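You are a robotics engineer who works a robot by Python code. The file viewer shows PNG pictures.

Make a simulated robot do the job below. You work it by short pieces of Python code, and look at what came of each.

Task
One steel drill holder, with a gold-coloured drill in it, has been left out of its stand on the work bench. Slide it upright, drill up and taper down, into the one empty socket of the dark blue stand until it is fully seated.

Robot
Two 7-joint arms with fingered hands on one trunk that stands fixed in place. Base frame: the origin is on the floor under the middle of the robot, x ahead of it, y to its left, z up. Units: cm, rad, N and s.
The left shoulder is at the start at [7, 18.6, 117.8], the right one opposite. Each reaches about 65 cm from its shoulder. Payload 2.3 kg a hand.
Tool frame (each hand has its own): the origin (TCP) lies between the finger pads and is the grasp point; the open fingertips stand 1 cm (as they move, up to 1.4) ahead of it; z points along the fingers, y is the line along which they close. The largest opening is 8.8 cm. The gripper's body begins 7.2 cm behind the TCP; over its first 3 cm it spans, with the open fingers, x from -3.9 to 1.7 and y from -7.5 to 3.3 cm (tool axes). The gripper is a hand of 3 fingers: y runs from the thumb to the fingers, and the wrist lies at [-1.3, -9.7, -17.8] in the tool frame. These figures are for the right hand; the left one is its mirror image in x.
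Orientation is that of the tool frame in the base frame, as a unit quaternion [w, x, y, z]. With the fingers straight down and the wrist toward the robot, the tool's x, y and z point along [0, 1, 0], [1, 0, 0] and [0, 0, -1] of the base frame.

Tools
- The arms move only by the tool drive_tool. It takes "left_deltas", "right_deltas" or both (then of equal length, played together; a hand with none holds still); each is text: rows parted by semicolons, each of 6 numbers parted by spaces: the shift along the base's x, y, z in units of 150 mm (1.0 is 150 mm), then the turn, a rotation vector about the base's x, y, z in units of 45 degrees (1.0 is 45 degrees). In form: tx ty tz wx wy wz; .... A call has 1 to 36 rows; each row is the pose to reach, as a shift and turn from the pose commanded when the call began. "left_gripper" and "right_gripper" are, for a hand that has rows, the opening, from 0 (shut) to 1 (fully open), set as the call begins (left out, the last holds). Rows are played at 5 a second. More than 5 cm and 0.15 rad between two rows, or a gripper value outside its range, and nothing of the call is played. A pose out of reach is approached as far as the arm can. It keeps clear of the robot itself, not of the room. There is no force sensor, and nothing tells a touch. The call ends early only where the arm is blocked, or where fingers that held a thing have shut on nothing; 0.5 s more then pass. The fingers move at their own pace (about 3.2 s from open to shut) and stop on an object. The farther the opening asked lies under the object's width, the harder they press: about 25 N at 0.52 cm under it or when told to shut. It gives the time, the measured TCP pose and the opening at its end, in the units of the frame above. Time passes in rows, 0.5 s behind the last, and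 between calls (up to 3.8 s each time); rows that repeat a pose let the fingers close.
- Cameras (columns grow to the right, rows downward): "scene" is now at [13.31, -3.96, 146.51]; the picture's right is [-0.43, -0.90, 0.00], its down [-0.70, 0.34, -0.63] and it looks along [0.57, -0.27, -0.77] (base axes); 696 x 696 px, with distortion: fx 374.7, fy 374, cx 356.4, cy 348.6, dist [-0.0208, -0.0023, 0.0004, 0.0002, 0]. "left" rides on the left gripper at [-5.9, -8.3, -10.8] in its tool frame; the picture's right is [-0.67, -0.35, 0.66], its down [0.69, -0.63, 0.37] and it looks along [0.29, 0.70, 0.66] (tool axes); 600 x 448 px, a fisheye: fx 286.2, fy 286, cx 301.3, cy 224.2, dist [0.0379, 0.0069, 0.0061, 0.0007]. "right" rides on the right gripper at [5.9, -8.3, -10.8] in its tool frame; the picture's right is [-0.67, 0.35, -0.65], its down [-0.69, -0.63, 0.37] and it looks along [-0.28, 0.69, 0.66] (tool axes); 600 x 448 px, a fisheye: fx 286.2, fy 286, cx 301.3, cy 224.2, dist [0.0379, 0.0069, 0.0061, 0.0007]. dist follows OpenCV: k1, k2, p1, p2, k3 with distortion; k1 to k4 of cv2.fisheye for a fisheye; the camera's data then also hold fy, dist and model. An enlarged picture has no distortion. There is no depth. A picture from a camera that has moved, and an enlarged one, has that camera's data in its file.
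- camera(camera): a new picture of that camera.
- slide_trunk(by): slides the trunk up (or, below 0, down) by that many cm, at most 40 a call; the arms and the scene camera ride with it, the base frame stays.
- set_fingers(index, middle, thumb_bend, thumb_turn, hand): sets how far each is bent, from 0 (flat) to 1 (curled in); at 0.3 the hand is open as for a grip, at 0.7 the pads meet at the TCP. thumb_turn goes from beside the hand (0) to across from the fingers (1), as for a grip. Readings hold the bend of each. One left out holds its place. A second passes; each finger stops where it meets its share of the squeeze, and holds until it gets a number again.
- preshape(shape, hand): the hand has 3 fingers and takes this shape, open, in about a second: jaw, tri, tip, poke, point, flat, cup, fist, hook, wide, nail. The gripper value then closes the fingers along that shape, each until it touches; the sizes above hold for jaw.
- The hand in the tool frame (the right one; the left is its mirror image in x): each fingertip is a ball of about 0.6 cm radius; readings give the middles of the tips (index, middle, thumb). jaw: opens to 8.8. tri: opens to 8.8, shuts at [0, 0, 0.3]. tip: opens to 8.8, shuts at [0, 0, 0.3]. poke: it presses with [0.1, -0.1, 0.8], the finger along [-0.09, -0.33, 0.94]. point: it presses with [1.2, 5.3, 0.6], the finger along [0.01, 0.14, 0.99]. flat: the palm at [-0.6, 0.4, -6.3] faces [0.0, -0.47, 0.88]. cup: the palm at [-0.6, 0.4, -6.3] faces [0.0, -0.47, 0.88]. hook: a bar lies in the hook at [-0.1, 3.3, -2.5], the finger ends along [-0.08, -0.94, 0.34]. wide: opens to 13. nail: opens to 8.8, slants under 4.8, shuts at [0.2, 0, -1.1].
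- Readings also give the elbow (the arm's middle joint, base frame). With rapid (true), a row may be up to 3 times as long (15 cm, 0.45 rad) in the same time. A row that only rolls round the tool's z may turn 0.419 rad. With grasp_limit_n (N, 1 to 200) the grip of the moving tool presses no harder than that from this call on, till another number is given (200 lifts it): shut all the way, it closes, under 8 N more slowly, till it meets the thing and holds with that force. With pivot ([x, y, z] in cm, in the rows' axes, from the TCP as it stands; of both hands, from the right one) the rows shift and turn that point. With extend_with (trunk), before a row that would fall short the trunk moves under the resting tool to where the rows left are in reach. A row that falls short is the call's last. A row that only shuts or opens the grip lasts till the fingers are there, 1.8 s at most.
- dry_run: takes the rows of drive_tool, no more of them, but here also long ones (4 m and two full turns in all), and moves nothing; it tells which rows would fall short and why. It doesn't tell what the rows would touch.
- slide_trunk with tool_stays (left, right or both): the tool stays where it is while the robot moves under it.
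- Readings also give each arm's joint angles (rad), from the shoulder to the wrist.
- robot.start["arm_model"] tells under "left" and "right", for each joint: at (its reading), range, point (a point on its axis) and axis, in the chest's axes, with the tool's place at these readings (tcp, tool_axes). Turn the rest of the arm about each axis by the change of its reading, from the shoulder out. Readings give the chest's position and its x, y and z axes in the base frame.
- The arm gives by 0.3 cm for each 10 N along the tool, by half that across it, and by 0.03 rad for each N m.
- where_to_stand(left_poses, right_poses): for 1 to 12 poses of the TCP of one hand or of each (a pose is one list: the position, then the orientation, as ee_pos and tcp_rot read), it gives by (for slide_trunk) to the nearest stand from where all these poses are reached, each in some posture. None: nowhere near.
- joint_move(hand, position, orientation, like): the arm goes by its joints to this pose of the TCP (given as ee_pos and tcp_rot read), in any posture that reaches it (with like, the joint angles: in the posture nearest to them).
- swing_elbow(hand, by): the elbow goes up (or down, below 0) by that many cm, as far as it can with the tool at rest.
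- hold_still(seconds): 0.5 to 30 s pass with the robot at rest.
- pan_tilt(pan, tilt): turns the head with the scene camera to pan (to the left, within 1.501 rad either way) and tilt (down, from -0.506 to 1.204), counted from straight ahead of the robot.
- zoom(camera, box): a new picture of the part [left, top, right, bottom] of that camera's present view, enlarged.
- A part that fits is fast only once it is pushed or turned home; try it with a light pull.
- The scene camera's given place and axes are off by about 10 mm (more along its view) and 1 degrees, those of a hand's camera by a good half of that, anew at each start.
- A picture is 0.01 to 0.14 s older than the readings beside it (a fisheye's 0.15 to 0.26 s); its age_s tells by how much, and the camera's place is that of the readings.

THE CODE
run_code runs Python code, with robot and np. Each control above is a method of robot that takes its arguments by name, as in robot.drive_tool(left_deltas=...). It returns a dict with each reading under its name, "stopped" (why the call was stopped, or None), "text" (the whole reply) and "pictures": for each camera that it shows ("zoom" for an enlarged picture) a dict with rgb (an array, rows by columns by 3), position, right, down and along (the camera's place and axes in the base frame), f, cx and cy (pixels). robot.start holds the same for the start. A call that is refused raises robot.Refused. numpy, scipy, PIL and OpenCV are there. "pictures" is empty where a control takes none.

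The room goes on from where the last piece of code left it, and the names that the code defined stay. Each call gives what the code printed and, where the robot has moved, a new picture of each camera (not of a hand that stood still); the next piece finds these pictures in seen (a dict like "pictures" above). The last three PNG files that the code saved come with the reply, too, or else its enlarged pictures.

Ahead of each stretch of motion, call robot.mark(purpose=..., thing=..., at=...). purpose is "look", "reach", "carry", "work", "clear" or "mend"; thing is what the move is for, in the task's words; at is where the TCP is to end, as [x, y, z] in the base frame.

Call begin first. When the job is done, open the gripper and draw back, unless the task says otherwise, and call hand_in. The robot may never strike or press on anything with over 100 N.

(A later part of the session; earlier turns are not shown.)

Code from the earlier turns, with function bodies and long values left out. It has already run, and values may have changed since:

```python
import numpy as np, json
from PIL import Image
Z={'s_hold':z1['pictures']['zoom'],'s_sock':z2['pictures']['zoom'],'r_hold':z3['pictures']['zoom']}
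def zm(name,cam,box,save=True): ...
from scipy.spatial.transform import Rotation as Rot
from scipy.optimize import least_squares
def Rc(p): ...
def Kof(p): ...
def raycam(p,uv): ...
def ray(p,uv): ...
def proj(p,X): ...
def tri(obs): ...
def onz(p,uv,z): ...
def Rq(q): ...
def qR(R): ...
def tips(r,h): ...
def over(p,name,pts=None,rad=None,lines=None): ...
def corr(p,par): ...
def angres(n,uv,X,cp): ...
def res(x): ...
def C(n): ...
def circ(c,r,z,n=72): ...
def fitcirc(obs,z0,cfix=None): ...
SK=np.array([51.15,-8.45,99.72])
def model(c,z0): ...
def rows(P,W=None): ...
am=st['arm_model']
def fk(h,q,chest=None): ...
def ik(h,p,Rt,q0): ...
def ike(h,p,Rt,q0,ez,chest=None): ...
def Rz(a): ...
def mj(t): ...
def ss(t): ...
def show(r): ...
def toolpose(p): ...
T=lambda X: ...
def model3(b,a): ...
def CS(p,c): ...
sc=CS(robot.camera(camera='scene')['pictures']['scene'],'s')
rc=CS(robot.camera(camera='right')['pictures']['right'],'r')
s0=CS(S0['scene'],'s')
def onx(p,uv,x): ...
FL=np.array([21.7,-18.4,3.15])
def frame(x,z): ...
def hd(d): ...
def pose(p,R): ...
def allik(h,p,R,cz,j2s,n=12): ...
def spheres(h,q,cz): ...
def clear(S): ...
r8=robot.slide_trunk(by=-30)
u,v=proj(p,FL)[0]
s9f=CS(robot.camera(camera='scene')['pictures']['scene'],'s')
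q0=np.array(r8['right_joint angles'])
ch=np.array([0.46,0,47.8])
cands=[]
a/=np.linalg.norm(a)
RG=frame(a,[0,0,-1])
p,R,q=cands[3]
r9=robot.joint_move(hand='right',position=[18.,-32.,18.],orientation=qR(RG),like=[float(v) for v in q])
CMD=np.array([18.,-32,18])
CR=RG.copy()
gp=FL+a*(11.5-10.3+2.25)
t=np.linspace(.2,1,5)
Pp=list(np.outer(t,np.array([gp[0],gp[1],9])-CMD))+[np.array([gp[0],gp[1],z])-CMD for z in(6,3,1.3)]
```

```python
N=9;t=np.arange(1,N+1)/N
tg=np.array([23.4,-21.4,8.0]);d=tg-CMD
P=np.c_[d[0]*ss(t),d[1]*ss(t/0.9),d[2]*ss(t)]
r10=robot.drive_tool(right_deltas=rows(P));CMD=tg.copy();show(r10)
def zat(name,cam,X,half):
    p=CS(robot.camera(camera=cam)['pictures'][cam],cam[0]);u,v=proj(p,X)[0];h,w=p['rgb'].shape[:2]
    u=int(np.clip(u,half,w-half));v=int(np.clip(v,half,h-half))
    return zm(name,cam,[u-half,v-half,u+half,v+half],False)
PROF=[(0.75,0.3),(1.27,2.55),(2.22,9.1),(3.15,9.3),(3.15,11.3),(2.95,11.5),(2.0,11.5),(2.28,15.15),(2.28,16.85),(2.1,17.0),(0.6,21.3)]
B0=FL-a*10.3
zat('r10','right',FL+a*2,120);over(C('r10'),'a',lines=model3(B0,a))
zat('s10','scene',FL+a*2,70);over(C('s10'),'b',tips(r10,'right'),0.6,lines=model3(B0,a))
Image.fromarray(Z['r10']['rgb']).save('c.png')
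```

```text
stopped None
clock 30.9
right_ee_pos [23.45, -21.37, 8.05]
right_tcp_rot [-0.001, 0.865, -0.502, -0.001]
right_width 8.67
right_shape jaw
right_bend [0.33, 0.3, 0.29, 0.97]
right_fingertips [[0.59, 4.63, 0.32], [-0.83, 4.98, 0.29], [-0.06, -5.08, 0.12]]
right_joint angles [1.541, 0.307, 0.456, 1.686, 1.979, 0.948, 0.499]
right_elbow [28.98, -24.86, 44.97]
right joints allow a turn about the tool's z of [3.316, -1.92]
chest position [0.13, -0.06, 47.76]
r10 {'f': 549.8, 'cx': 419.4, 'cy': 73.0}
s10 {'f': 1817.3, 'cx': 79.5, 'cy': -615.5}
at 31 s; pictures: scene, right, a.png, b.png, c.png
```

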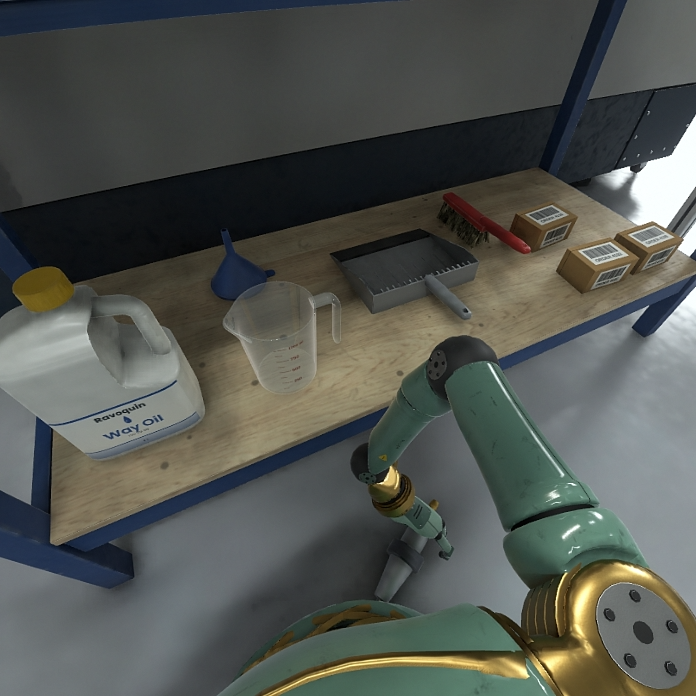

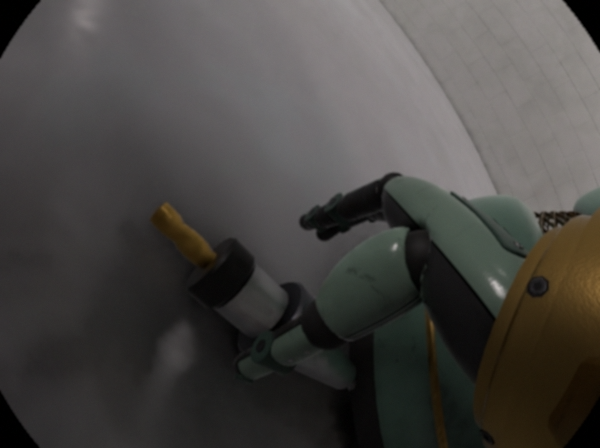

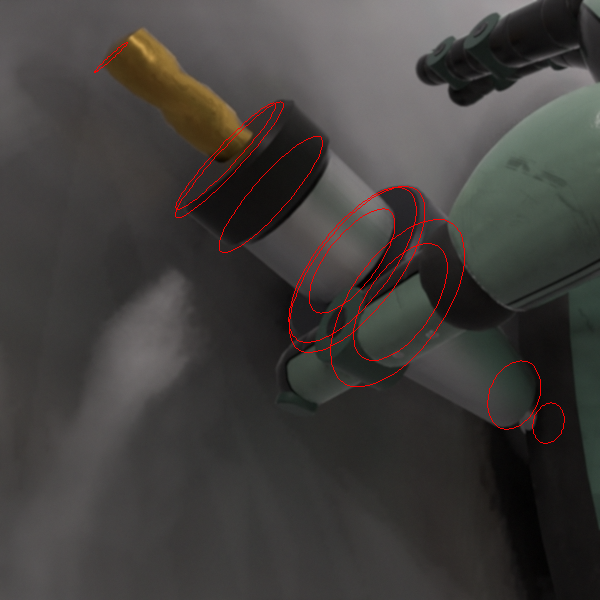

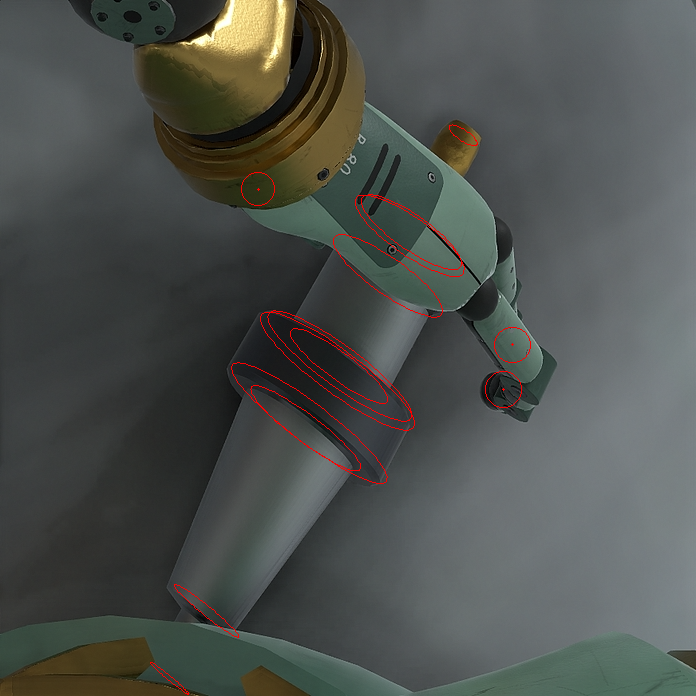

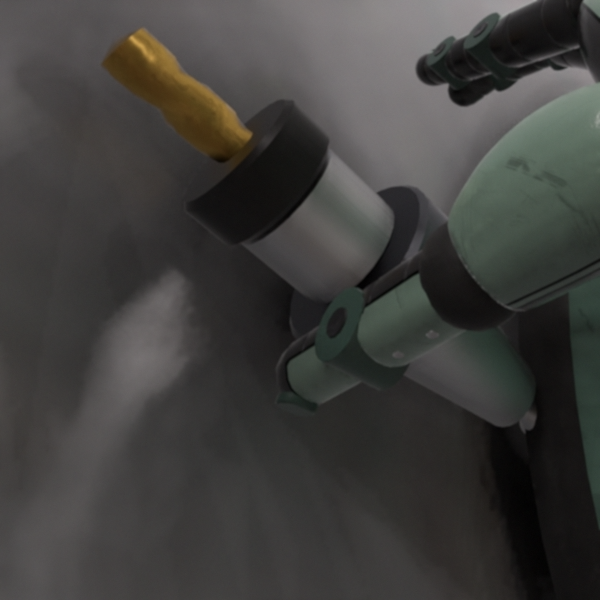

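```python
def poly(k):
    f0,f1,n0,n1,rb,rn,rf=k
    return np.array([(-1,0.2),(0.5,0.2),(0.75,0.6),(0.75,1.0),(0.5,1.4),(0.5,2.55),(1.27,2.55),(2.22,f0),(rf-.2,f0),(rf,f0+.2),(rf,f1-.2),(rf-.2,f1),(rb,f1),(rb,n0),(rn-.15,n0),(rn,n0+.15),(rn,n1-.15),(rn-.15,n1),(0.76,n1),(0.76,21.2),(0,21.6),(-1,21.6)])
K0=np.array([9.1,11.5,15.0,17.0,2.0,2.28,3.15])
def sdf(P,pl):
    A=pl;B=np.roll(pl,-1,0);E=B-A;Wv=P[:,None]-A[None]
    tt=np.clip((Wv*E).sum(2)/(E*E).sum(1),0,1);D=np.linalg.norm(Wv-tt[...,None]*E,axis=2).min(1)
    c=((A[:,1]>P[:,1:2])!=(B[:,1]>P[:,1:2]))&(P[:,:1]<A[:,0]+(P[:,1:2]-A[:,1])*E[:,0]/np.where(E[:,1]==0,1e-9,E[:,1]))
    return np.where(c.sum(1)%2==1,-D,D)
def silres(p,uv,b,ax,k):
    pl=poly(k);out=[];o=p['position'];dist=np.linalg.norm(b+ax*10.5-o)
    for d in ray(p,uv):
        def ev(ts):
            X=o+np.outer(ts,d)-b;h=X@ax;return sdf(np.c_[np.linalg.norm(X-np.outer(h,ax),axis=1),h],pl)
        ts=np.arange(dist-13,dist+13,0.1);v=ev(ts);t0=ts[v.argmin()]
        ts=t0+np.linspace(-.1,.1,41);v=ev(ts);t0=ts[v.argmin()];out.append(ev(t0+np.linspace(-.005,.005,21)).min())
    return np.array(out)
def fitpose(obs,b,ax,k=None,w=None):
    k=K0 if k is None else k
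    u=np.cross(ax,[0.3,0.5,0.81]);u/=np.linalg.norm(u);v=np.cross(ax,u);c=b+ax*13
    def un(x):
        A=ax+u*x[3]+v*x[4];A=A/np.linalg.norm(A);return c+x[:3]-A*13,A
    f=lambda x:np.concatenate([silres(C(n),uv,*un(x),k)*(1 if w is None else w[i]) for i,(n,uv) in enumerate(obs)]+[x*0.005])
    s=least_squares(lambda y:f(y-1),np.ones(5),diff_step=1e-3,loss='soft_l1',f_scale=0.08);return (*un(s.x-1),s.fun[:-5])
o_r10=[(103,64),(143,28),(186,207),(205,228),(229,244),(285,99),(310,119),(328,138),(355,174),(270,268),(400,186),(420,190),(440,212),(290,315),(296,338),(440,394),(480,416),(503,427),(517,352),(535,390)]
o_s9=[(478,71),(505,89),(378,147),(357,184),(487,217),(466,262),(340,233),(434,300),(286,263),(252,317),(437,372),(404,434),(232,435),(192,538),(316,502),(262,578)]
for obs,w in [([('r10',o_r10)],None),([('s9',o_s9)],None),([('r10',o_r10),('s9',o_s9)],[1,.5])]:
    b,ax,e=fitpose(obs,B0,a,w=w);print('base',b,'axis',ax,'flange top',b+ax*11.5,'nut bot',b+ax*15,'res',np.abs(e).max().round(2),e.std().round(3))
print(e.round(2))
over(C('r10'),'a',lines=model3(b,ax));over(C('s9'),'b',lines=model3(b,ax))
print(toolpose(Z['r10'])[0])
```

```text
base [16.617 -9.446  2.764] axis [ 0.478 -0.878  0.024] flange top [ 22.113 -19.544   3.045] nut bot [ 23.785 -22.617   3.131] res 0.13 0.049
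base [16.733 -9.15   3.228] axis [ 0.482 -0.874  0.057] flange top [ 22.282 -19.201   3.88 ] nut bot [ 23.97  -22.261   4.078] res 0.1 0.04
base [16.614 -9.444  2.66 ] axis [ 0.494 -0.867  0.064] flange top [ 22.292 -19.418   3.391] nut bot [ 24.02  -22.453   3.613] res 0.16 0.066
[ 0.01  0.09 -0.13 -0.08 -0.16 -0.01 -0.08 -0.11 -0.05 -0.08  0.04 -0.02 -0.09  0.   -0.09 -0.12 -0.1  -0.04 -0.02 -0.   -0.02  0.    0.03  0.04
 -0.04 -0.01  0.02 -0.06  0.02  0.07 -0.02  0.01  0.09  0.11 -0.11 -0.09]
[ 23.305 -21.422   7.987]
at 31 s; pictures: a.png, b.png
```

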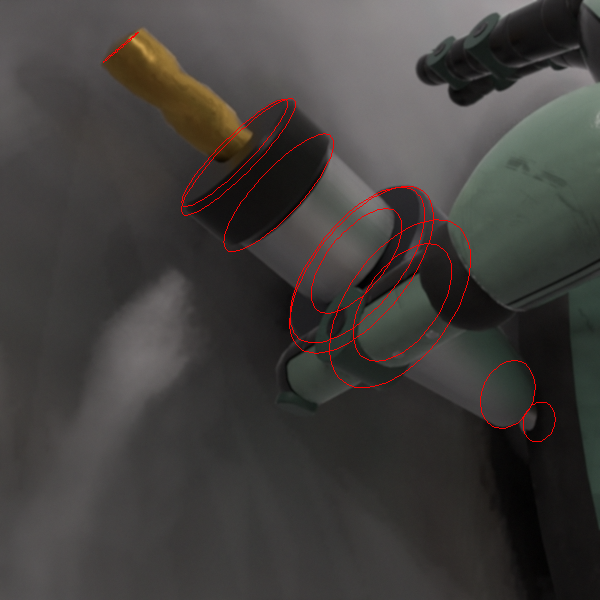

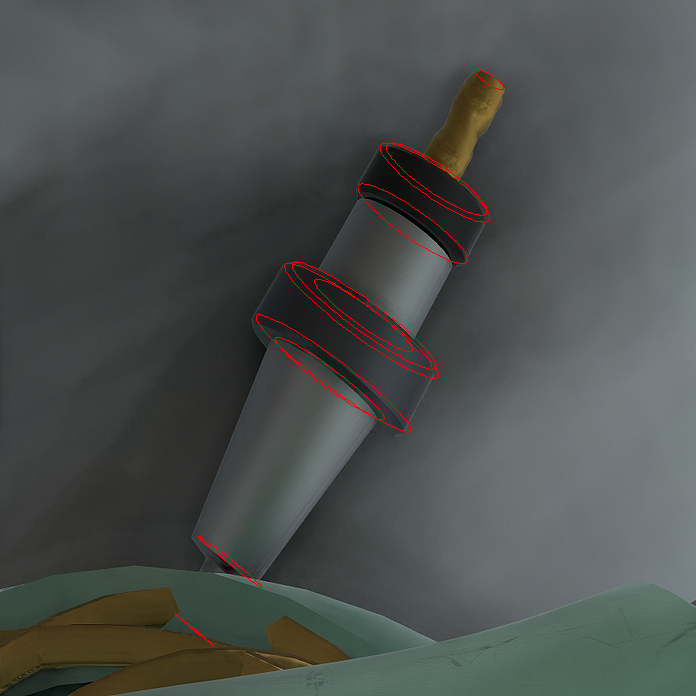

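```python
def planeX(n,uv,x,pt,Rt):
    p=C(n) if isinstance(n,str) else n
    o=(p['position']-pt)@Rt;d=ray(p,uv)[0]@Rt;return o+d*(x-o[0])/d[0]
sets=[('s2_hold','r2_hold',dict(mcp=(283,3),pip=(224,93),dip=(195,137),tip=(191,151),tb=(480,8),t2=(504,148),ip=(505,243),tt=(520,281))),
('s3_hold','r3_hold',dict(mcp=(227,128),pip=(160,211),dip=(157,256),tip=(174,281),tb=(410,165),t2=(443,272),ip=(428,355),tt=(404,378))),
('s4_hold','r4_hold',dict(mcp=(231,133),pip=(175,223),dip=(181,273),tip=(202,297),tb=(408,172),t2=(438,275),ip=(398,350),tt=(376,362)))]
xs=dict(mcp=1.1,pip=1.65,dip=1.35,tip=0.5,tb=1.0,t2=0.55,ip=1.05,tt=0.0)
for sn,rn,dct in sets:
    pt_,Rt_=toolpose(Z[rn]);print(sn,{k:planeX(sn,uv,xs[k],pt_,Rt_)[1:].round(2).tolist() for k,uv in dct.items()})
pt_,Rt_=toolpose(Z['r4_hold'])
for n,u1,u2 in [('pip',(175,223),(473,33)),('dip',(181,273),(401,92)),('ip',(398,350),(309,354)),('t2',(438,275),(460,380))]:
    X,e=tri([(C('s4_hold'),u1),(C('r4_hold'),u2)]);print(n,(X-pt_)@Rt_,e)
im=Image.fromarray(sc['rgb']).crop((380,190,490,300)).resize((770,770),Image.BICUBIC);im.save('a.png')
Image.fromarray(Z['s4_hold']['rgb']).save('b.png')
Image.fromarray(rc['rgb']).crop((250,150,470,370)).resize((770,770),Image.BICUBIC).save('c.png')
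```

```text
s2_hold {'mcp': [2.48, -6.34], 'pip': [3.51, -3.34], 'dip': [4.33, -1.17], 'tip': [4.81, 0.22], 'tb': [-2.36, -8.21], 't2': [-3.74, -4.25], 'ip': [-4.59, -1.81], 'tt': [-5.06, 0.22]}
s3_hold {'mcp': [2.4, -6.69], 'pip': [3.72, -3.34], 'dip': [3.76, -1.25], 'tip': [3.51, 0.41], 'tb': [-2.44, -7.94], 't2': [-3.88, -4.57], 'ip': [-4.26, -2.01], 'tt': [-3.6, 0.47]}
s4_hold {'mcp': [2.38, -6.83], 'pip': [3.35, -3.37], 'dip': [3.08, -1.22], 'tip': [2.68, 0.34], 'tb': [-2.37, -7.95], 't2': [-3.72, -4.61], 'ip': [-3.4, -1.85], 'tt': [-2.65, 0.21]}
pip [ 1.269  3.517 -2.982] [0.03, 0.03]
dip [ 0.968  3.24  -0.73 ] [0.03, 0.03]
ip [ 0.688 -3.303 -1.451] [0.01, 0.01]
t2 [-0.049 -3.59  -4.068] [0.06, 0.06]
at 31 s; pictures: a.png, b.png, c.png
```

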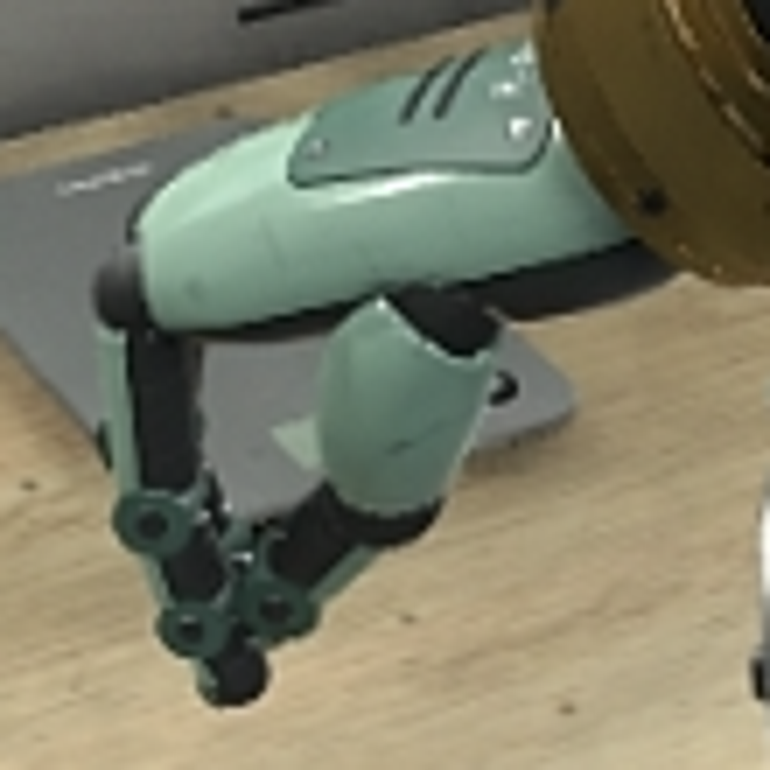

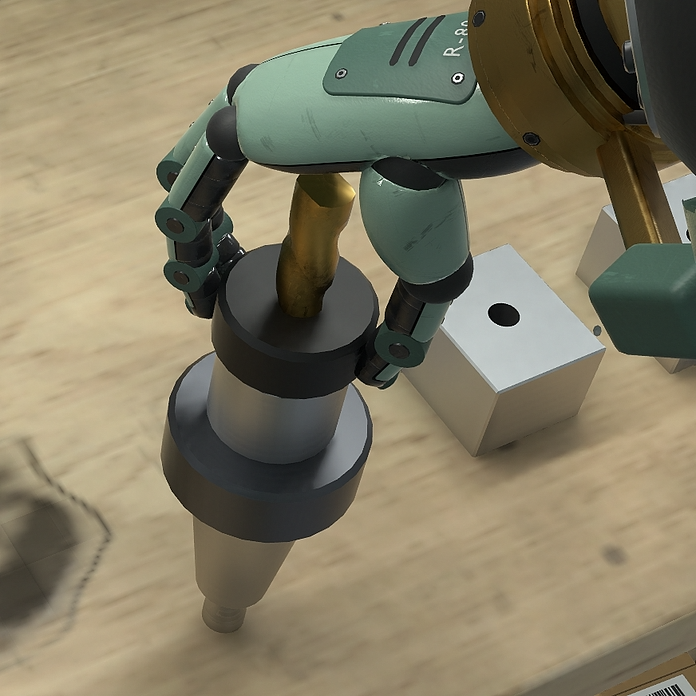

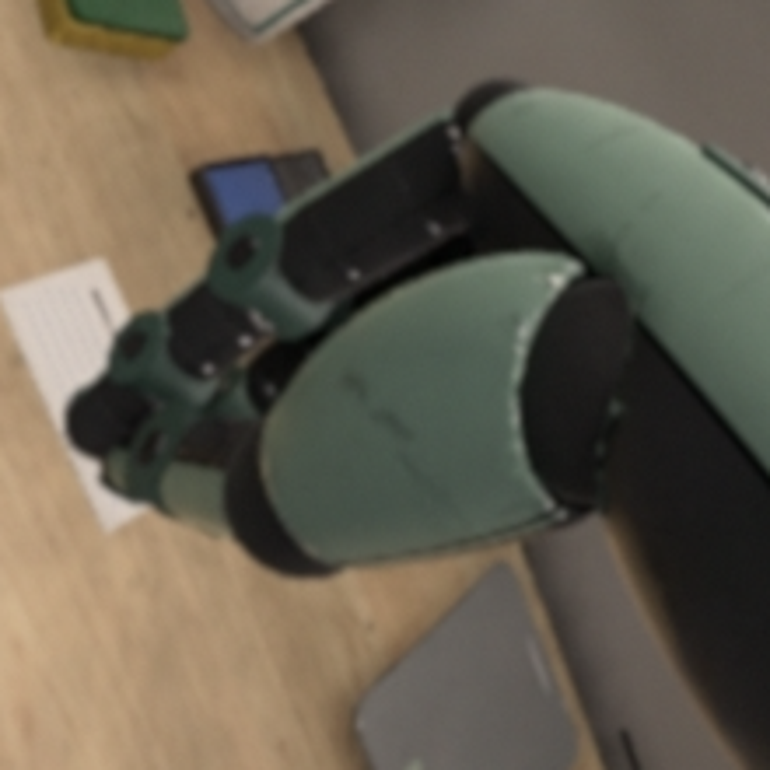

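```python
a=np.array([0.482,-0.876,0]);a/=np.linalg.norm(a)
FT=np.array([22.13,-19.53,3.12]);B0=FT-a*11.5
N=6;t=np.arange(1,N+1)/N
tg=np.array([23.17,-21.42,1.35]);d=tg-CMD
Rn=frame(a,[0,0,-1]);w=Rot.from_matrix(Rn@CR.T).as_rotvec()
r11=robot.drive_tool(right_deltas=rows(np.outer(ss(t),d),np.outer(ss(t),w)),right_gripper=0.8);CMD=tg.copy();CR=Rn;show(r11)
zat('r11','right',FT+a*1,130);over(C('r11'),'a',lines=model3(B0,a))
zat('s11','scene',FT+a*1,58)
pt,Rt=toolpose(Z['r11']);print('now',pt,'flange top in tool',(FT-pt)@Rt,'nut bot',(FT+3.5*a-pt)@Rt)
over(C('s11'),'b',pt+(Rt@np.array(r11['right_fingertips']).T).T,0.6)
```

```text
stopped None
clock 32.4
right_ee_pos [23.16, -21.38, 1.43]
right_tcp_rot [0.002, 0.86, -0.51, 0.0]
right_width 7.25
right_shape jaw
right_bend [0.38, 0.38, 0.37, 0.99]
right_fingertips [[0.4, 4.07, 0.43], [-0.93, 4.09, 0.5], [0.02, -4.09, 0.3]]
right_joint angles [1.257, 0.244, 0.483, 1.333, 1.991, 0.93, 0.398]
right_elbow [27.47, -22.93, 38.86]
right joints allow a turn about the tool's z of [3.316, -1.222]
chest position [0.13, -0.06, 47.76]
r11 {'f': 521.9, 'cx': 229.2, 'cy': 131.3}
s11 {'f': 2194.6, 'cx': 12.8, 'cy': -814.2}
now [ 22.816 -21.572   1.247] flange top in tool [-2.122 -0.371 -1.872] nut bot [ 1.378 -0.383 -1.875]
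at 32 s; pictures: scene, right, a.png, b.png
```

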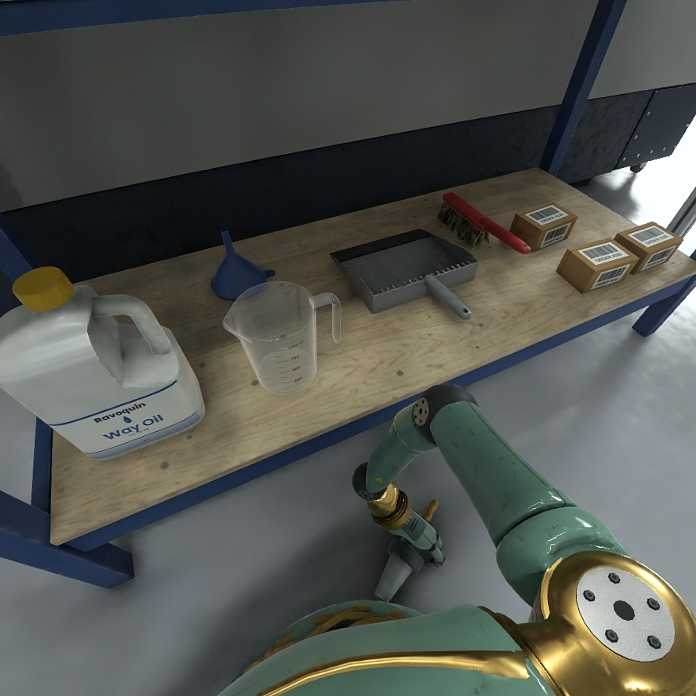

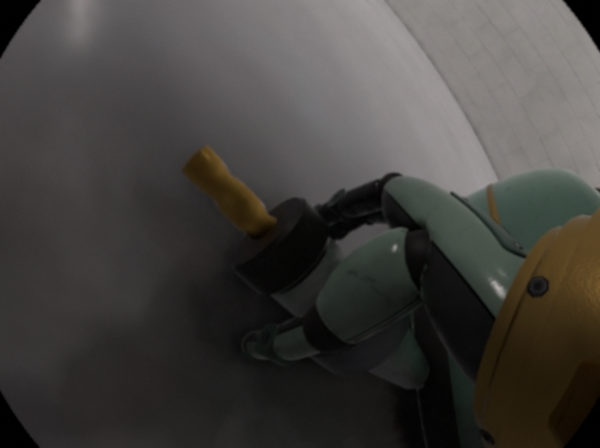

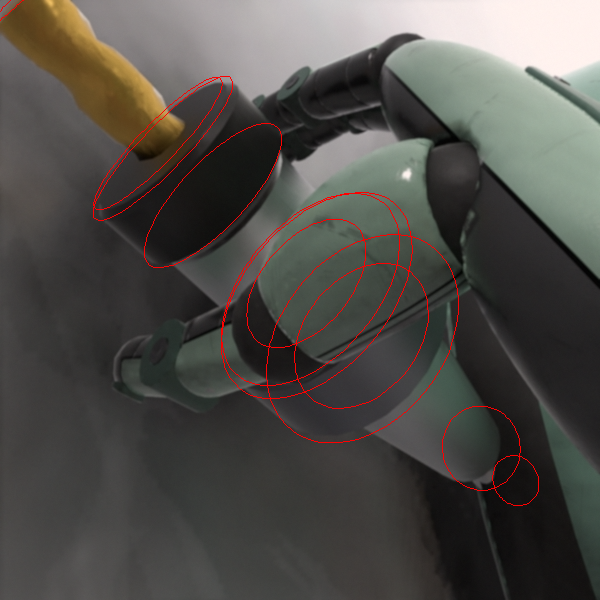

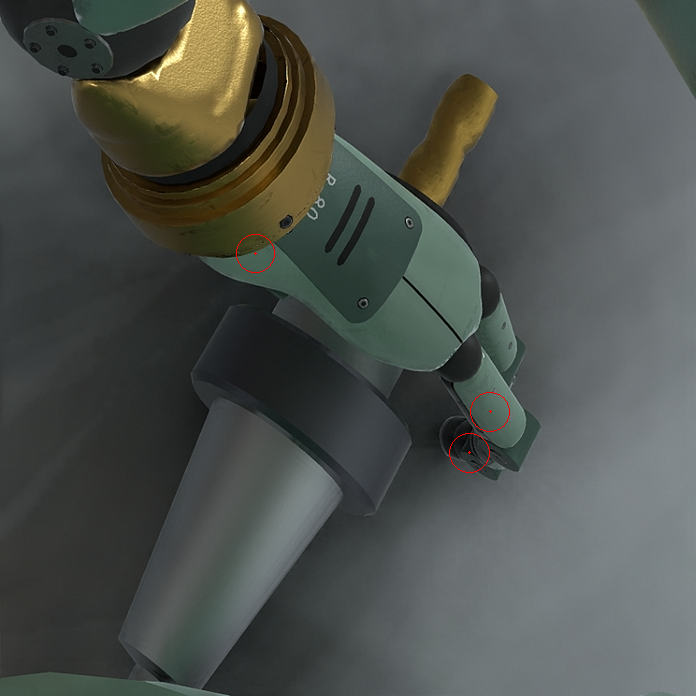

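```python
d=np.array([0.22,0.12,0.05])
r12=robot.drive_tool(right_deltas=rows([d]*8),right_gripper=0.0);CMD=CMD+d;show(r12)
def bright(name,g=0.6):
    Z[name]['raw']=Z[name]['rgb'];Z[name]['rgb']=(255*(Z[name]['rgb']/255.)**g).astype(np.uint8)
zat('r12','right',FT+a*2,140);bright('r12');over(C('r12'),'a',lines=model3(B0,a))
zat('s12','scene',FT+a*1,58);bright('s12')
pt,Rt=toolpose(Z['r12']);print('now',pt)
over(C('s12'),'b',pt+(Rt@np.array(r12['right_fingertips']).T).T,0.6)
Image.fromarray(Z['r12']['rgb']).save('c.png')
```

```text
stopped None
clock 34.5
right_ee_pos [23.33, -21.37, 1.34]
right_tcp_rot [0.002, 0.86, -0.51, 0.001]
right_width 2.28
right_shape jaw
right_bend [0.6, 0.63, 0.56, 1.0]
right_fingertips [[0.49, 1.68, 0.39], [-0.86, 1.31, 0.37], [-0.02, -2.37, 0.37]]
right_joint angles [1.257, 0.239, 0.489, 1.326, 1.995, 0.937, 0.394]
right_elbow [27.69, -23.11, 38.6]
right joints allow a turn about the tool's z of [3.316, -1.222]
chest position [0.13, -0.05, 47.76]
r12 {'f': 490.1, 'cx': 265.4, 'cy': 184.9}
s12 {'f': 2194.6, 'cx': 12.8, 'cy': -808.2}
now [ 23.19  -21.365   1.405]
at 35 s; pictures: scene, right, a.png, b.png, c.png
```

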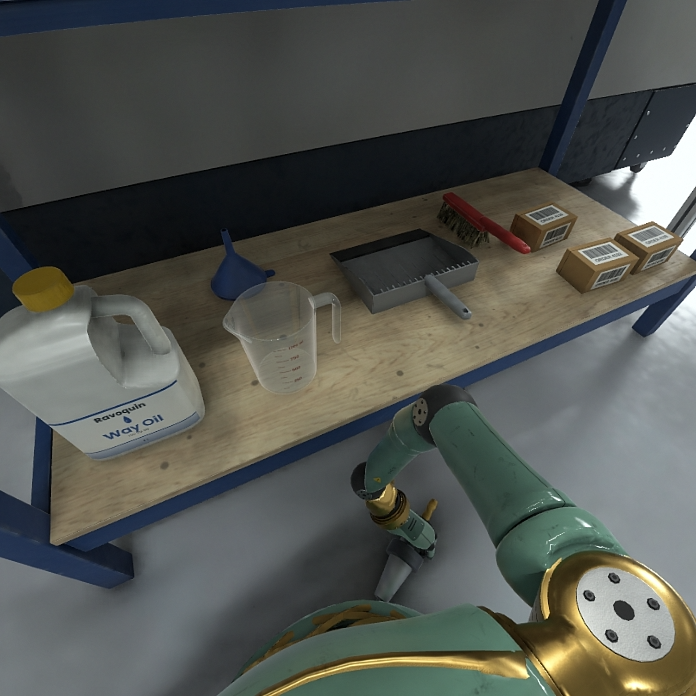

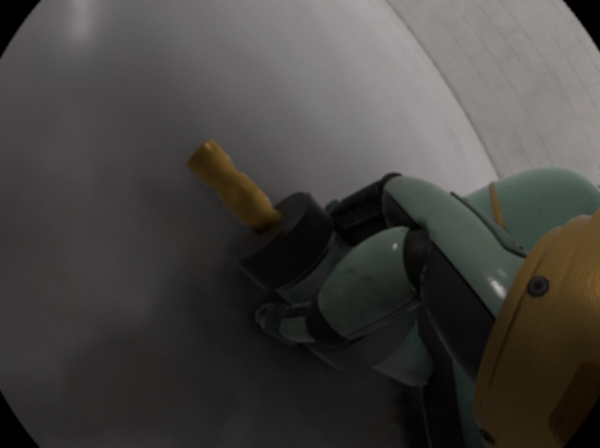

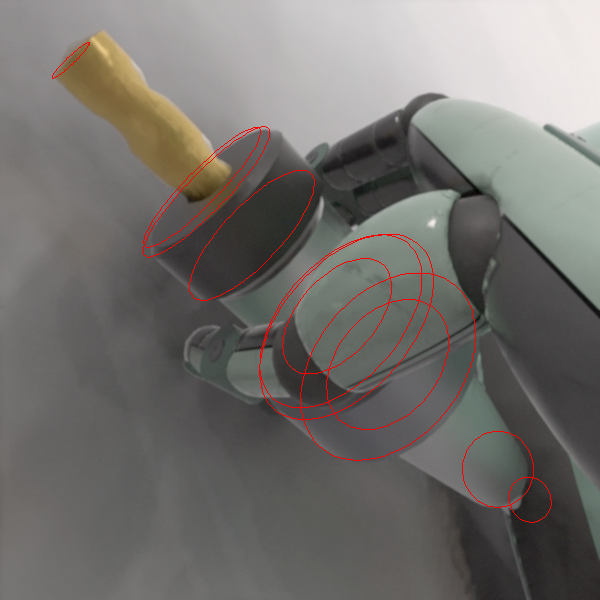

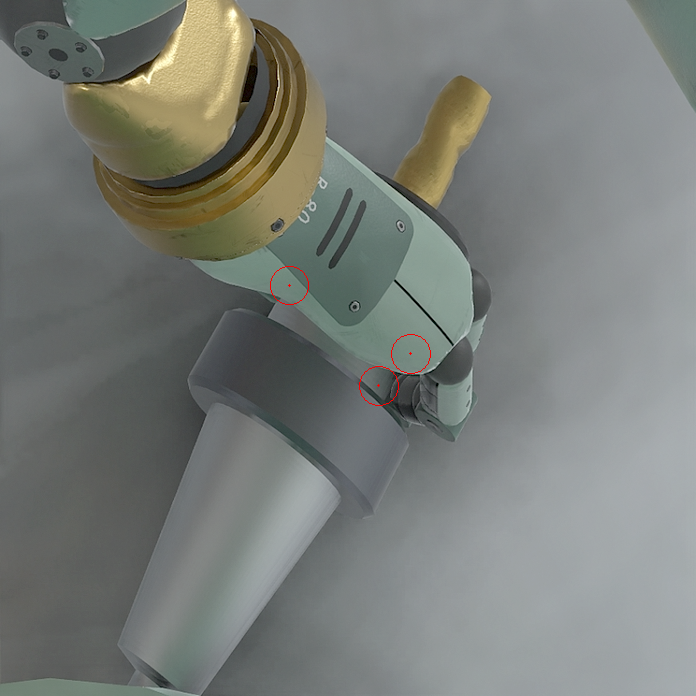

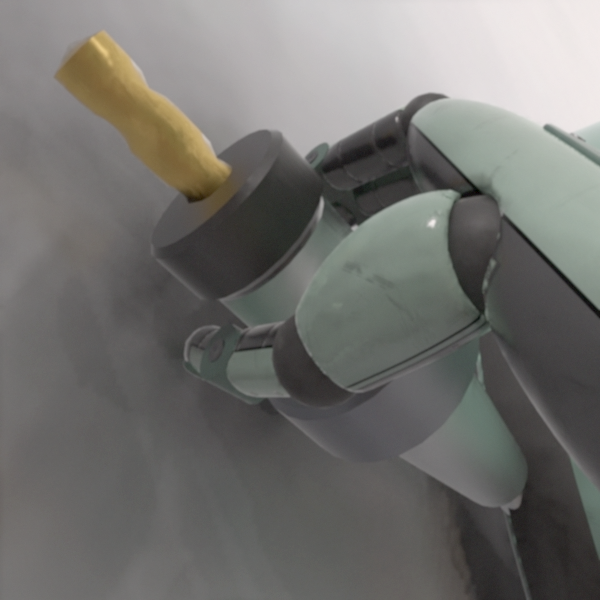

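```python
pl=poly(K0)[1:-1];HG=13.65
def zg(phi): return (pl[:,0]*np.cos(phi)+(HG-pl[:,1])*np.sin(phi)).max()
gin=np.array([0,-0.1,-1.75])   # grasp point of the holder's axis in the tool frame
G0=CMD+CR@gin;CR0=CR.copy();CMD0=CMD.copy()
def bez(Pc,s):
    Pc=np.array(Pc,float)
    while len(Pc)>1: Pc=Pc[:-1]*(1-s)+Pc[1:]*s
    return Pc[0]
def piv(s):
    phi=np.radians(90)*s;yaw=46*ss((s-0.08)/0.92)
    R=Rz(yaw)@CR0@Rot.from_rotvec([0,phi,0]).as_matrix()
    xy=bez([G0[:2],G0[:2]+a[:2]*7,[25.5,-35],[24,-42]],s)
    g=np.r_[xy,zg(phi)]
    return g-R@gin,R
print(G0,piv(1)[0],piv(1)[1])
def torows(poses): return rows([p-CMD for p,R in poses],[Rot.from_matrix(R@CR.T).as_rotvec() for p,R in poses])
poses=[piv(s) for s in np.linspace(0,1,21)[1:]]
print(robot.dry_run(right_deltas=torows(poses))['text'])
def ikc(p,Rt_,q0,cz,w=0.3):
    rg=np.array(am['right']['range']);ch=np.array([0.46,0,cz])
    def f(q):
        a_,b_,_=fk('right',q,ch);return np.r_[a_-p,30*Rot.from_matrix(b_@Rt_.T).as_rotvec(),w*(q-q0)]
    s=least_squares(f,np.clip(q0,rg[:,0]+1e-4,rg[:,1]-1e-4),bounds=(rg[:,0],rg[:,1]));return s.x,np.abs(s.fun[:6]).max()
q=np.array(r12['right_joint angles'])
for p,R in poses[1::2]:
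    q,e=ikc(p,R,q,47.8);S=spheres('right',q,47.8);print(p.round(1),q.round(2),round(e,2),'wrist',S[6,:3].round(0),np.hypot(*S[6,:2]).round(1),'maxx',(S[:,0]+S[:,3]).max().round(1),'clear',clear(S).round(1))
```

```text
[ 23.478 -21.252   3.15 ] [ 25.663 -42.555  13.45 ] [[ 0.    -0.262  0.965]
 [-0.    -0.965 -0.262]
 [ 1.     0.    -0.   ]]
every row is in reach
right fingertips at the last pose, as now bent (base frame): [[25.6, -44.2, 13.9], [25.8, -43.6, 12.5], [26.5, -40.6, 13.5]]
[ 24.4 -23.4   2.1] [1.28 0.19 0.41 1.35 1.94 0.94 0.56] 0.0 wrist [ 31. -15.  19.] 34.4 maxx 36.9 clear 2.5
[ 25.2 -25.6   3.1] [1.31 0.12 0.32 1.4  1.85 0.94 0.75] 0.0 wrist [ 30. -15.  20.] 33.5 maxx 36.5 clear 2.9
[ 25.7 -27.8   5. ] [1.37 0.05 0.22 1.53 1.73 0.94 0.97] 0.0 wrist [ 28. -15.  20.] 31.9 maxx 35.7 clear 3.7
[ 26.2 -30.    6.9] [ 1.38 -0.03  0.12  1.65  1.56  0.97  1.22] 0.0 wrist [ 26. -15.  21.] 29.8 maxx 35.6 clear 5.1
[ 26.4 -32.2   8.6] [ 1.35 -0.09  0.02  1.75  1.37  1.04  1.49] 0.0 wrist [ 23. -16.  20.] 27.7 maxx 35.3 clear 7.1
[ 26.6 -34.3  10.1] [ 1.26 -0.12 -0.08  1.81  1.2   1.17  1.75] 0.0 wrist [ 19. -18.  20.] 26.3 maxx 34.5 clear 8.5
[ 26.5 -36.4  11.4] [ 1.14 -0.11 -0.18  1.8   1.09  1.33  1.97] 0.0 wrist [ 16. -20.  18.] 26.0 maxx 33.3 clear 9.6
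[ 26.4 -38.4  12.4] [ 1.   -0.07 -0.27  1.72  1.03  1.47  2.13] 0.0 wrist [ 14. -23.  17.] 26.9 maxx 31.6 clear 10.3
[ 26.1 -40.5  13.1] [ 0.86 -0.   -0.33  1.57  1.02  1.57  2.23] 0.0 wrist [ 12. -26.  15.] 28.6 maxx 29.5 clear 10.9
[ 25.7 -42.6  13.4] [ 0.73  0.08 -0.35  1.35  1.05  1.63  2.28] 0.0 wrist [ 11. -29.  12.] 30.6 maxx 28.0 clear 11.4
at 35 s; pictures: scene
```

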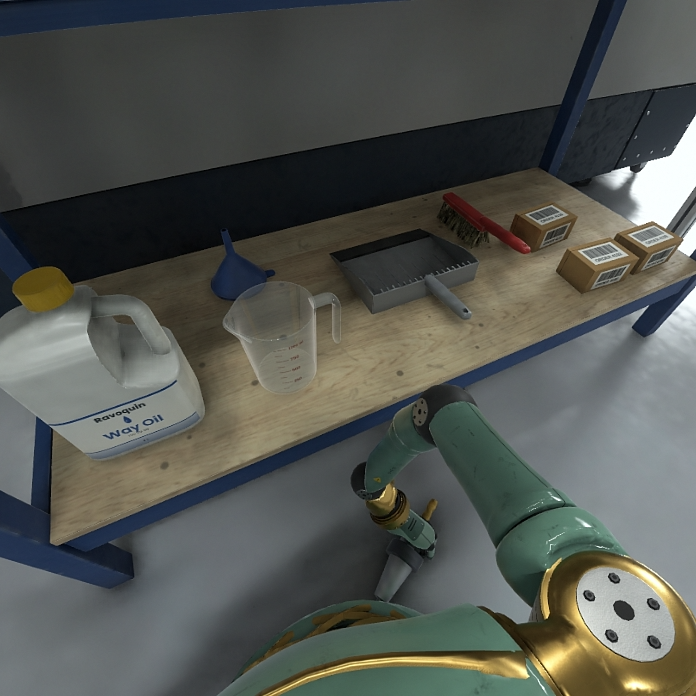

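```python
def piv2(s):
    p,R=piv(s);return p+[0,0,0.15*ss(s/0.2)+1.1*ss((s-0.4)/0.5)],R
N=16;poses=[piv2(0.5*s) for s in ss(np.arange(1,N+1)/N)]
robot.mark(purpose='mend',thing='steel drill holder (raise it upright off the floor)',at=[25.7,-42.6,14.7])
r13=robot.drive_tool(right_deltas=torows(poses));CMD,CR=poses[-1];show(r13)
hin=(B0-toolpose(Z['r12'])[0])@toolpose(Z['r12'])[1];ax_in=a@toolpose(Z['r12'])[1]
HB=[170,140,450,420]
def look(tag,r,half=70):
    global pt,Rt
    zm('r'+tag,'right',HB,False);bright('r'+tag)
    pt,Rt=toolpose(Z['r'+tag]);print('now',pt,'cmd',CMD,'rot err',Rot.from_matrix(Rt@CR.T).as_rotvec())
    b=pt+Rt@hin;ax=Rt@ax_in;M=model3(b,ax)
    over(C('r'+tag),'a',lines=M)
    zat('s'+tag,'scene',b+ax*11,half);bright('s'+tag,0.75);over(C('s'+tag),'b',lines=M)
look('13',r13)
```

```text
stopped None
clock 38.4
right_ee_pos [26.37, -32.13, 8.93]
right_tcp_rot [0.137, 0.866, -0.324, 0.356]
right_width 1.41
right_shape jaw
right_bend [0.71, 0.72, 0.61, 1.0]
right_fingertips [[0.08, 0.69, 0.02], [-0.81, 0.04, -0.02], [-0.05, -0.85, 0.0]]
right_joint angles [1.365, -0.147, -0.023, 1.766, 1.415, 0.99, 1.508]
right_elbow [28.83, -15.23, 41.26]
right joints allow a turn about the tool's z of [2.269, -0.698]
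chest position [0.2, -0.01, 47.93]
r13 {'f': 484.3, 'cx': 277.9, 'cy': 167.4}
now [ 26.251 -32.279   8.888] cmd [ 26.432 -32.191   8.891] rot err [-0.001  0.008  0.001]
s13 {'f': 1824.0, 'cx': -166.5, 'cy': -416.7}
at 38 s; pictures: scene, right, a.png, b.png
```

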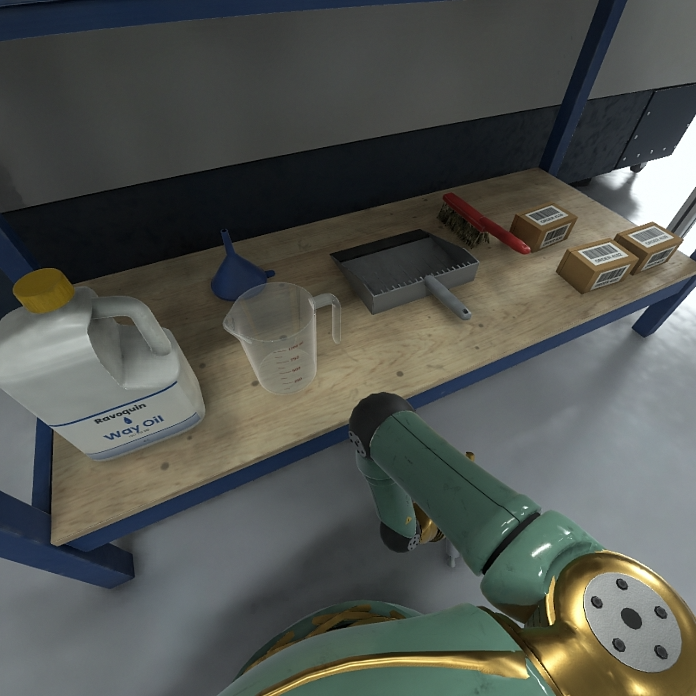

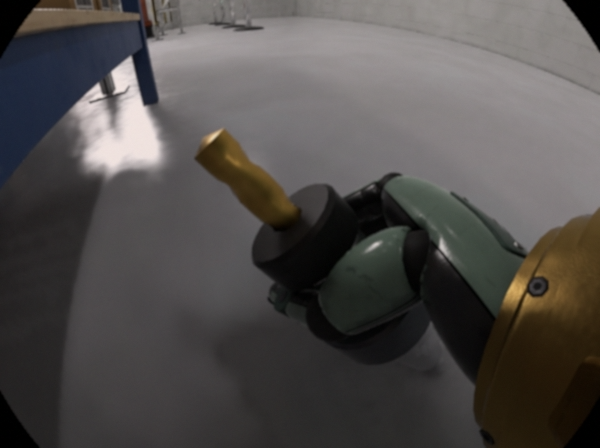

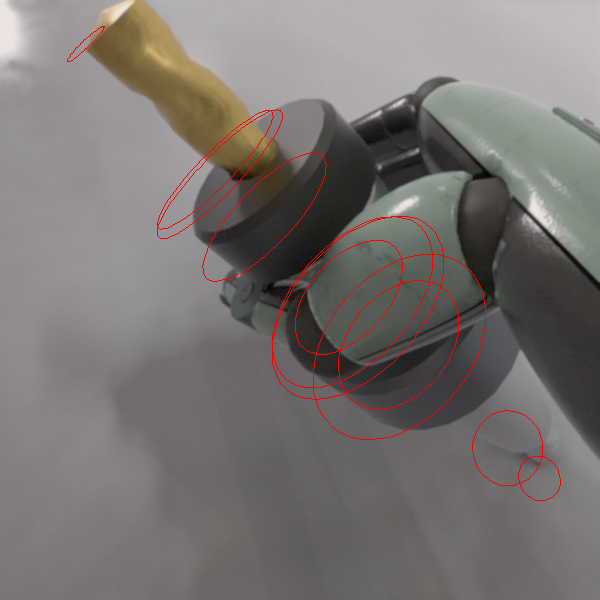

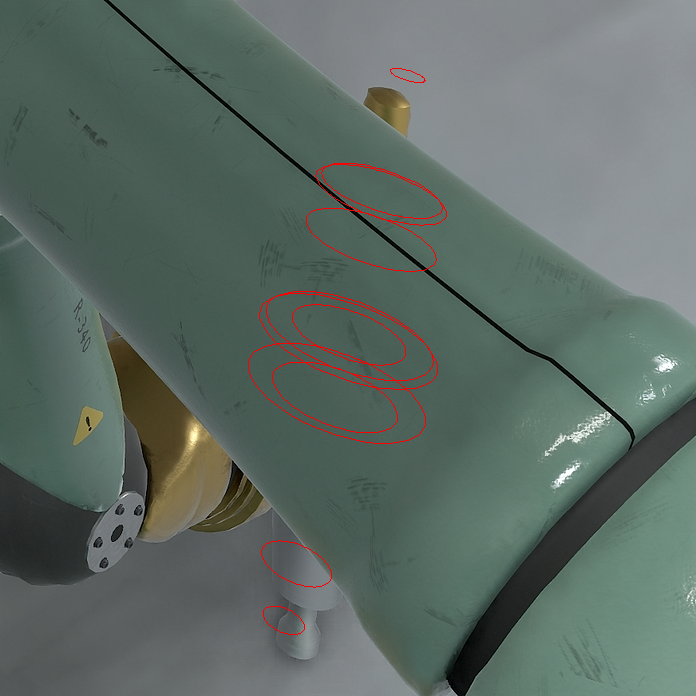

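```python
zm('r13b','right',[180,110,460,390],False);bright('r13b',0.55);Image.fromarray(Z['r13b']['rgb']).save('a.png')
zm('r13c','right',[245,170,405,330],False);bright('r13c',0.5);Image.fromarray(Z['r13c']['rgb']).save('b.png')
Image.fromarray(Z['s13']['rgb']).save('c.png')
```

```text
r13b {'f': 506.2, 'cx': 253.1, 'cy': 235.8}
r13c {'f': 998.5, 'cx': 206.8, 'cy': 198.8}
at 38 s; pictures: a.png, b.png, c.png
```

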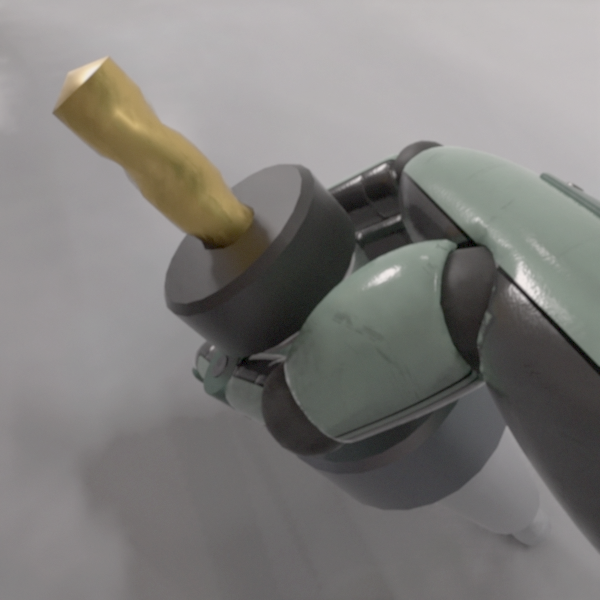

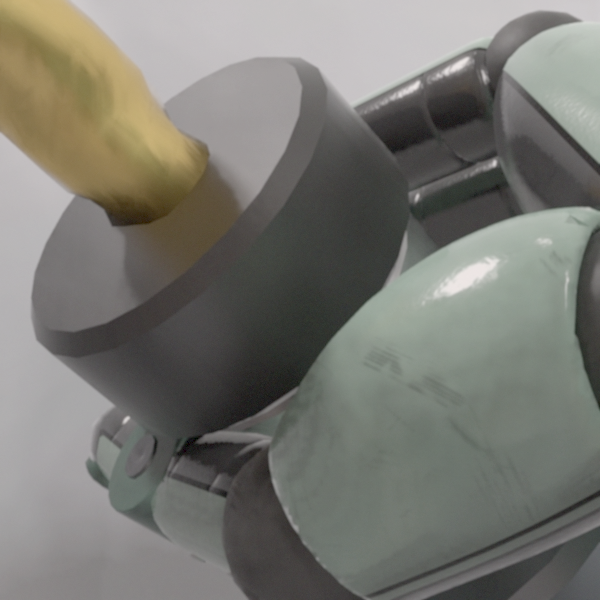

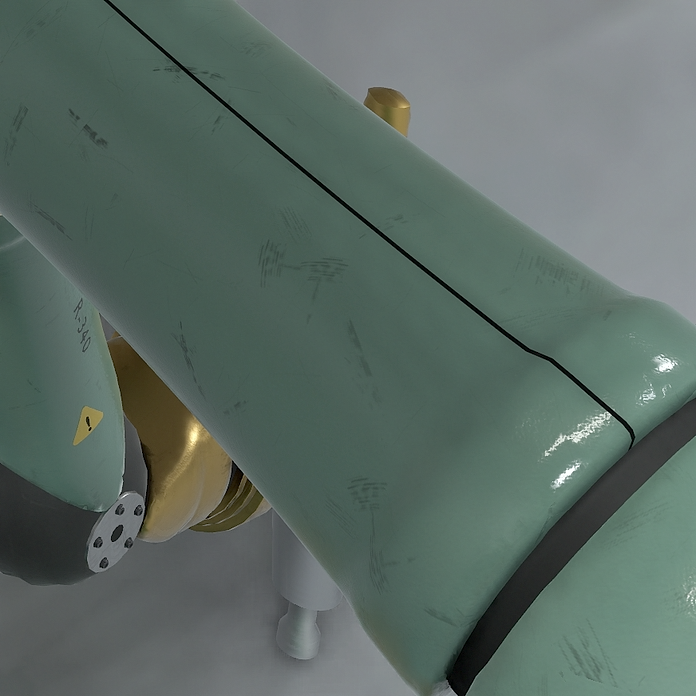

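```python
o1=[(53,112),(108,57),(362,503),(400,509),(440,499),(480,470),(502,438),(320,473),(470,521),(535,480),(500,535)]
o2=[(32,305),(42,250),(72,200),(190,85),(235,62),(290,56),(320,72),(360,120),(405,178),(70,372),(120,410),(170,438)]
o3=[(370,88),(408,100),(277,635),(320,640),(303,659),(274,560),(338,603)]
b,ax,e=fitpose([('r13b',o1),('r13c',o2),('s13',o3)],pt+Rt@(hin+[-0.3,0,-1]),Rt@ax_in,w=[1,1,.5])
print(b,ax,e.round(2));hin=(b-pt)@Rt;ax_in=ax@Rt
print('in tool: axis',ax_in,'flange top',hin+ax_in*11.5,'nut bottom',hin+ax_in*15,'base',hin)
over(C('r13b'),'a',pt+(Rt@np.array(r13['right_fingertips']).T).T,0.6,lines=model3(b,ax))
```

```text
[ 16.925 -26.212   0.454] [ 0.556 -0.343  0.757] [ 0.12  0.12 -0.04 -0.04 -0.2  -1.29 -0.27 -0.07 -0.03  0.   -0.   -0.07 -0.04 -0.05 -0.03 -0.03 -0.04 -0.   -0.01 -0.02  0.02 -0.01 -0.01  0.08
 -0.04  0.46 -0.11  0.3   0.32 -0.03]
in tool: axis [ 0.991 -0.102 -0.086] flange top [-2.372  0.333 -2.728] nut bottom [ 1.096 -0.024 -3.028] base [-13.77    1.506  -1.744]
at 38 s; pictures: a.png
```

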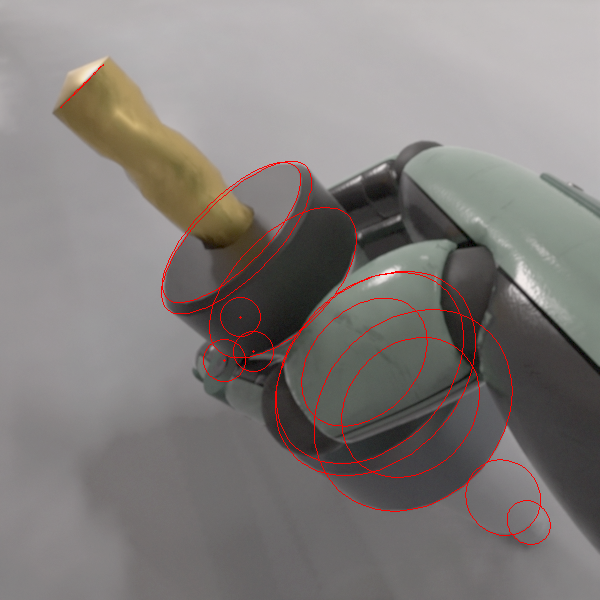

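```python
N=16;poses=[piv2(0.5+0.5*s) for s in ss(np.arange(1,N+1)/N)]
print([round(float((p+R@(hin+0.2*ax_in))[2]),2) for p,R in poses])
r14=robot.drive_tool(right_deltas=torows(poses));CMD,CR=poses[-1];show(r14)
HB=[180,110,460,390]
look('14',r14)
```

```text
[0.55, 0.57, 0.62, 0.69, 0.78, 0.88, 0.99, 1.1, 1.17, 1.22, 1.22, 1.19, 1.17, 1.15, 1.13, 1.13]
stopped None
clock 42.6
right_ee_pos [25.73, -42.58, 14.71]
right_tcp_rot [0.09, 0.702, -0.095, 0.7]
right_width 1.25
right_shape jaw
right_bend [0.72, 0.72, 0.61, 1.0]
right_fingertips [[0.73, 0.33, -0.21], [-0.78, 0.12, -0.04], [0.05, -0.89, -0.04]]
right_joint angles [0.777, 0.03, -0.408, 1.461, 1.089, 1.611, 2.356]
right_elbow [21.4, -20.19, 29.92]
right joints allow a turn about the tool's z of [1.571, -0.873]
chest position [0.06, -0.14, 47.8]
r14 {'f': 506.2, 'cx': 253.1, 'cy': 235.8}
now [ 25.66  -42.745  14.733] cmd [ 25.663 -42.555  14.7  ] rot err [0.009 0.003 0.004]
s14 {'f': 1819.5, 'cx': -479.6, 'cy': -254.4}
at 43 s; pictures: scene, right, a.png, b.png
```

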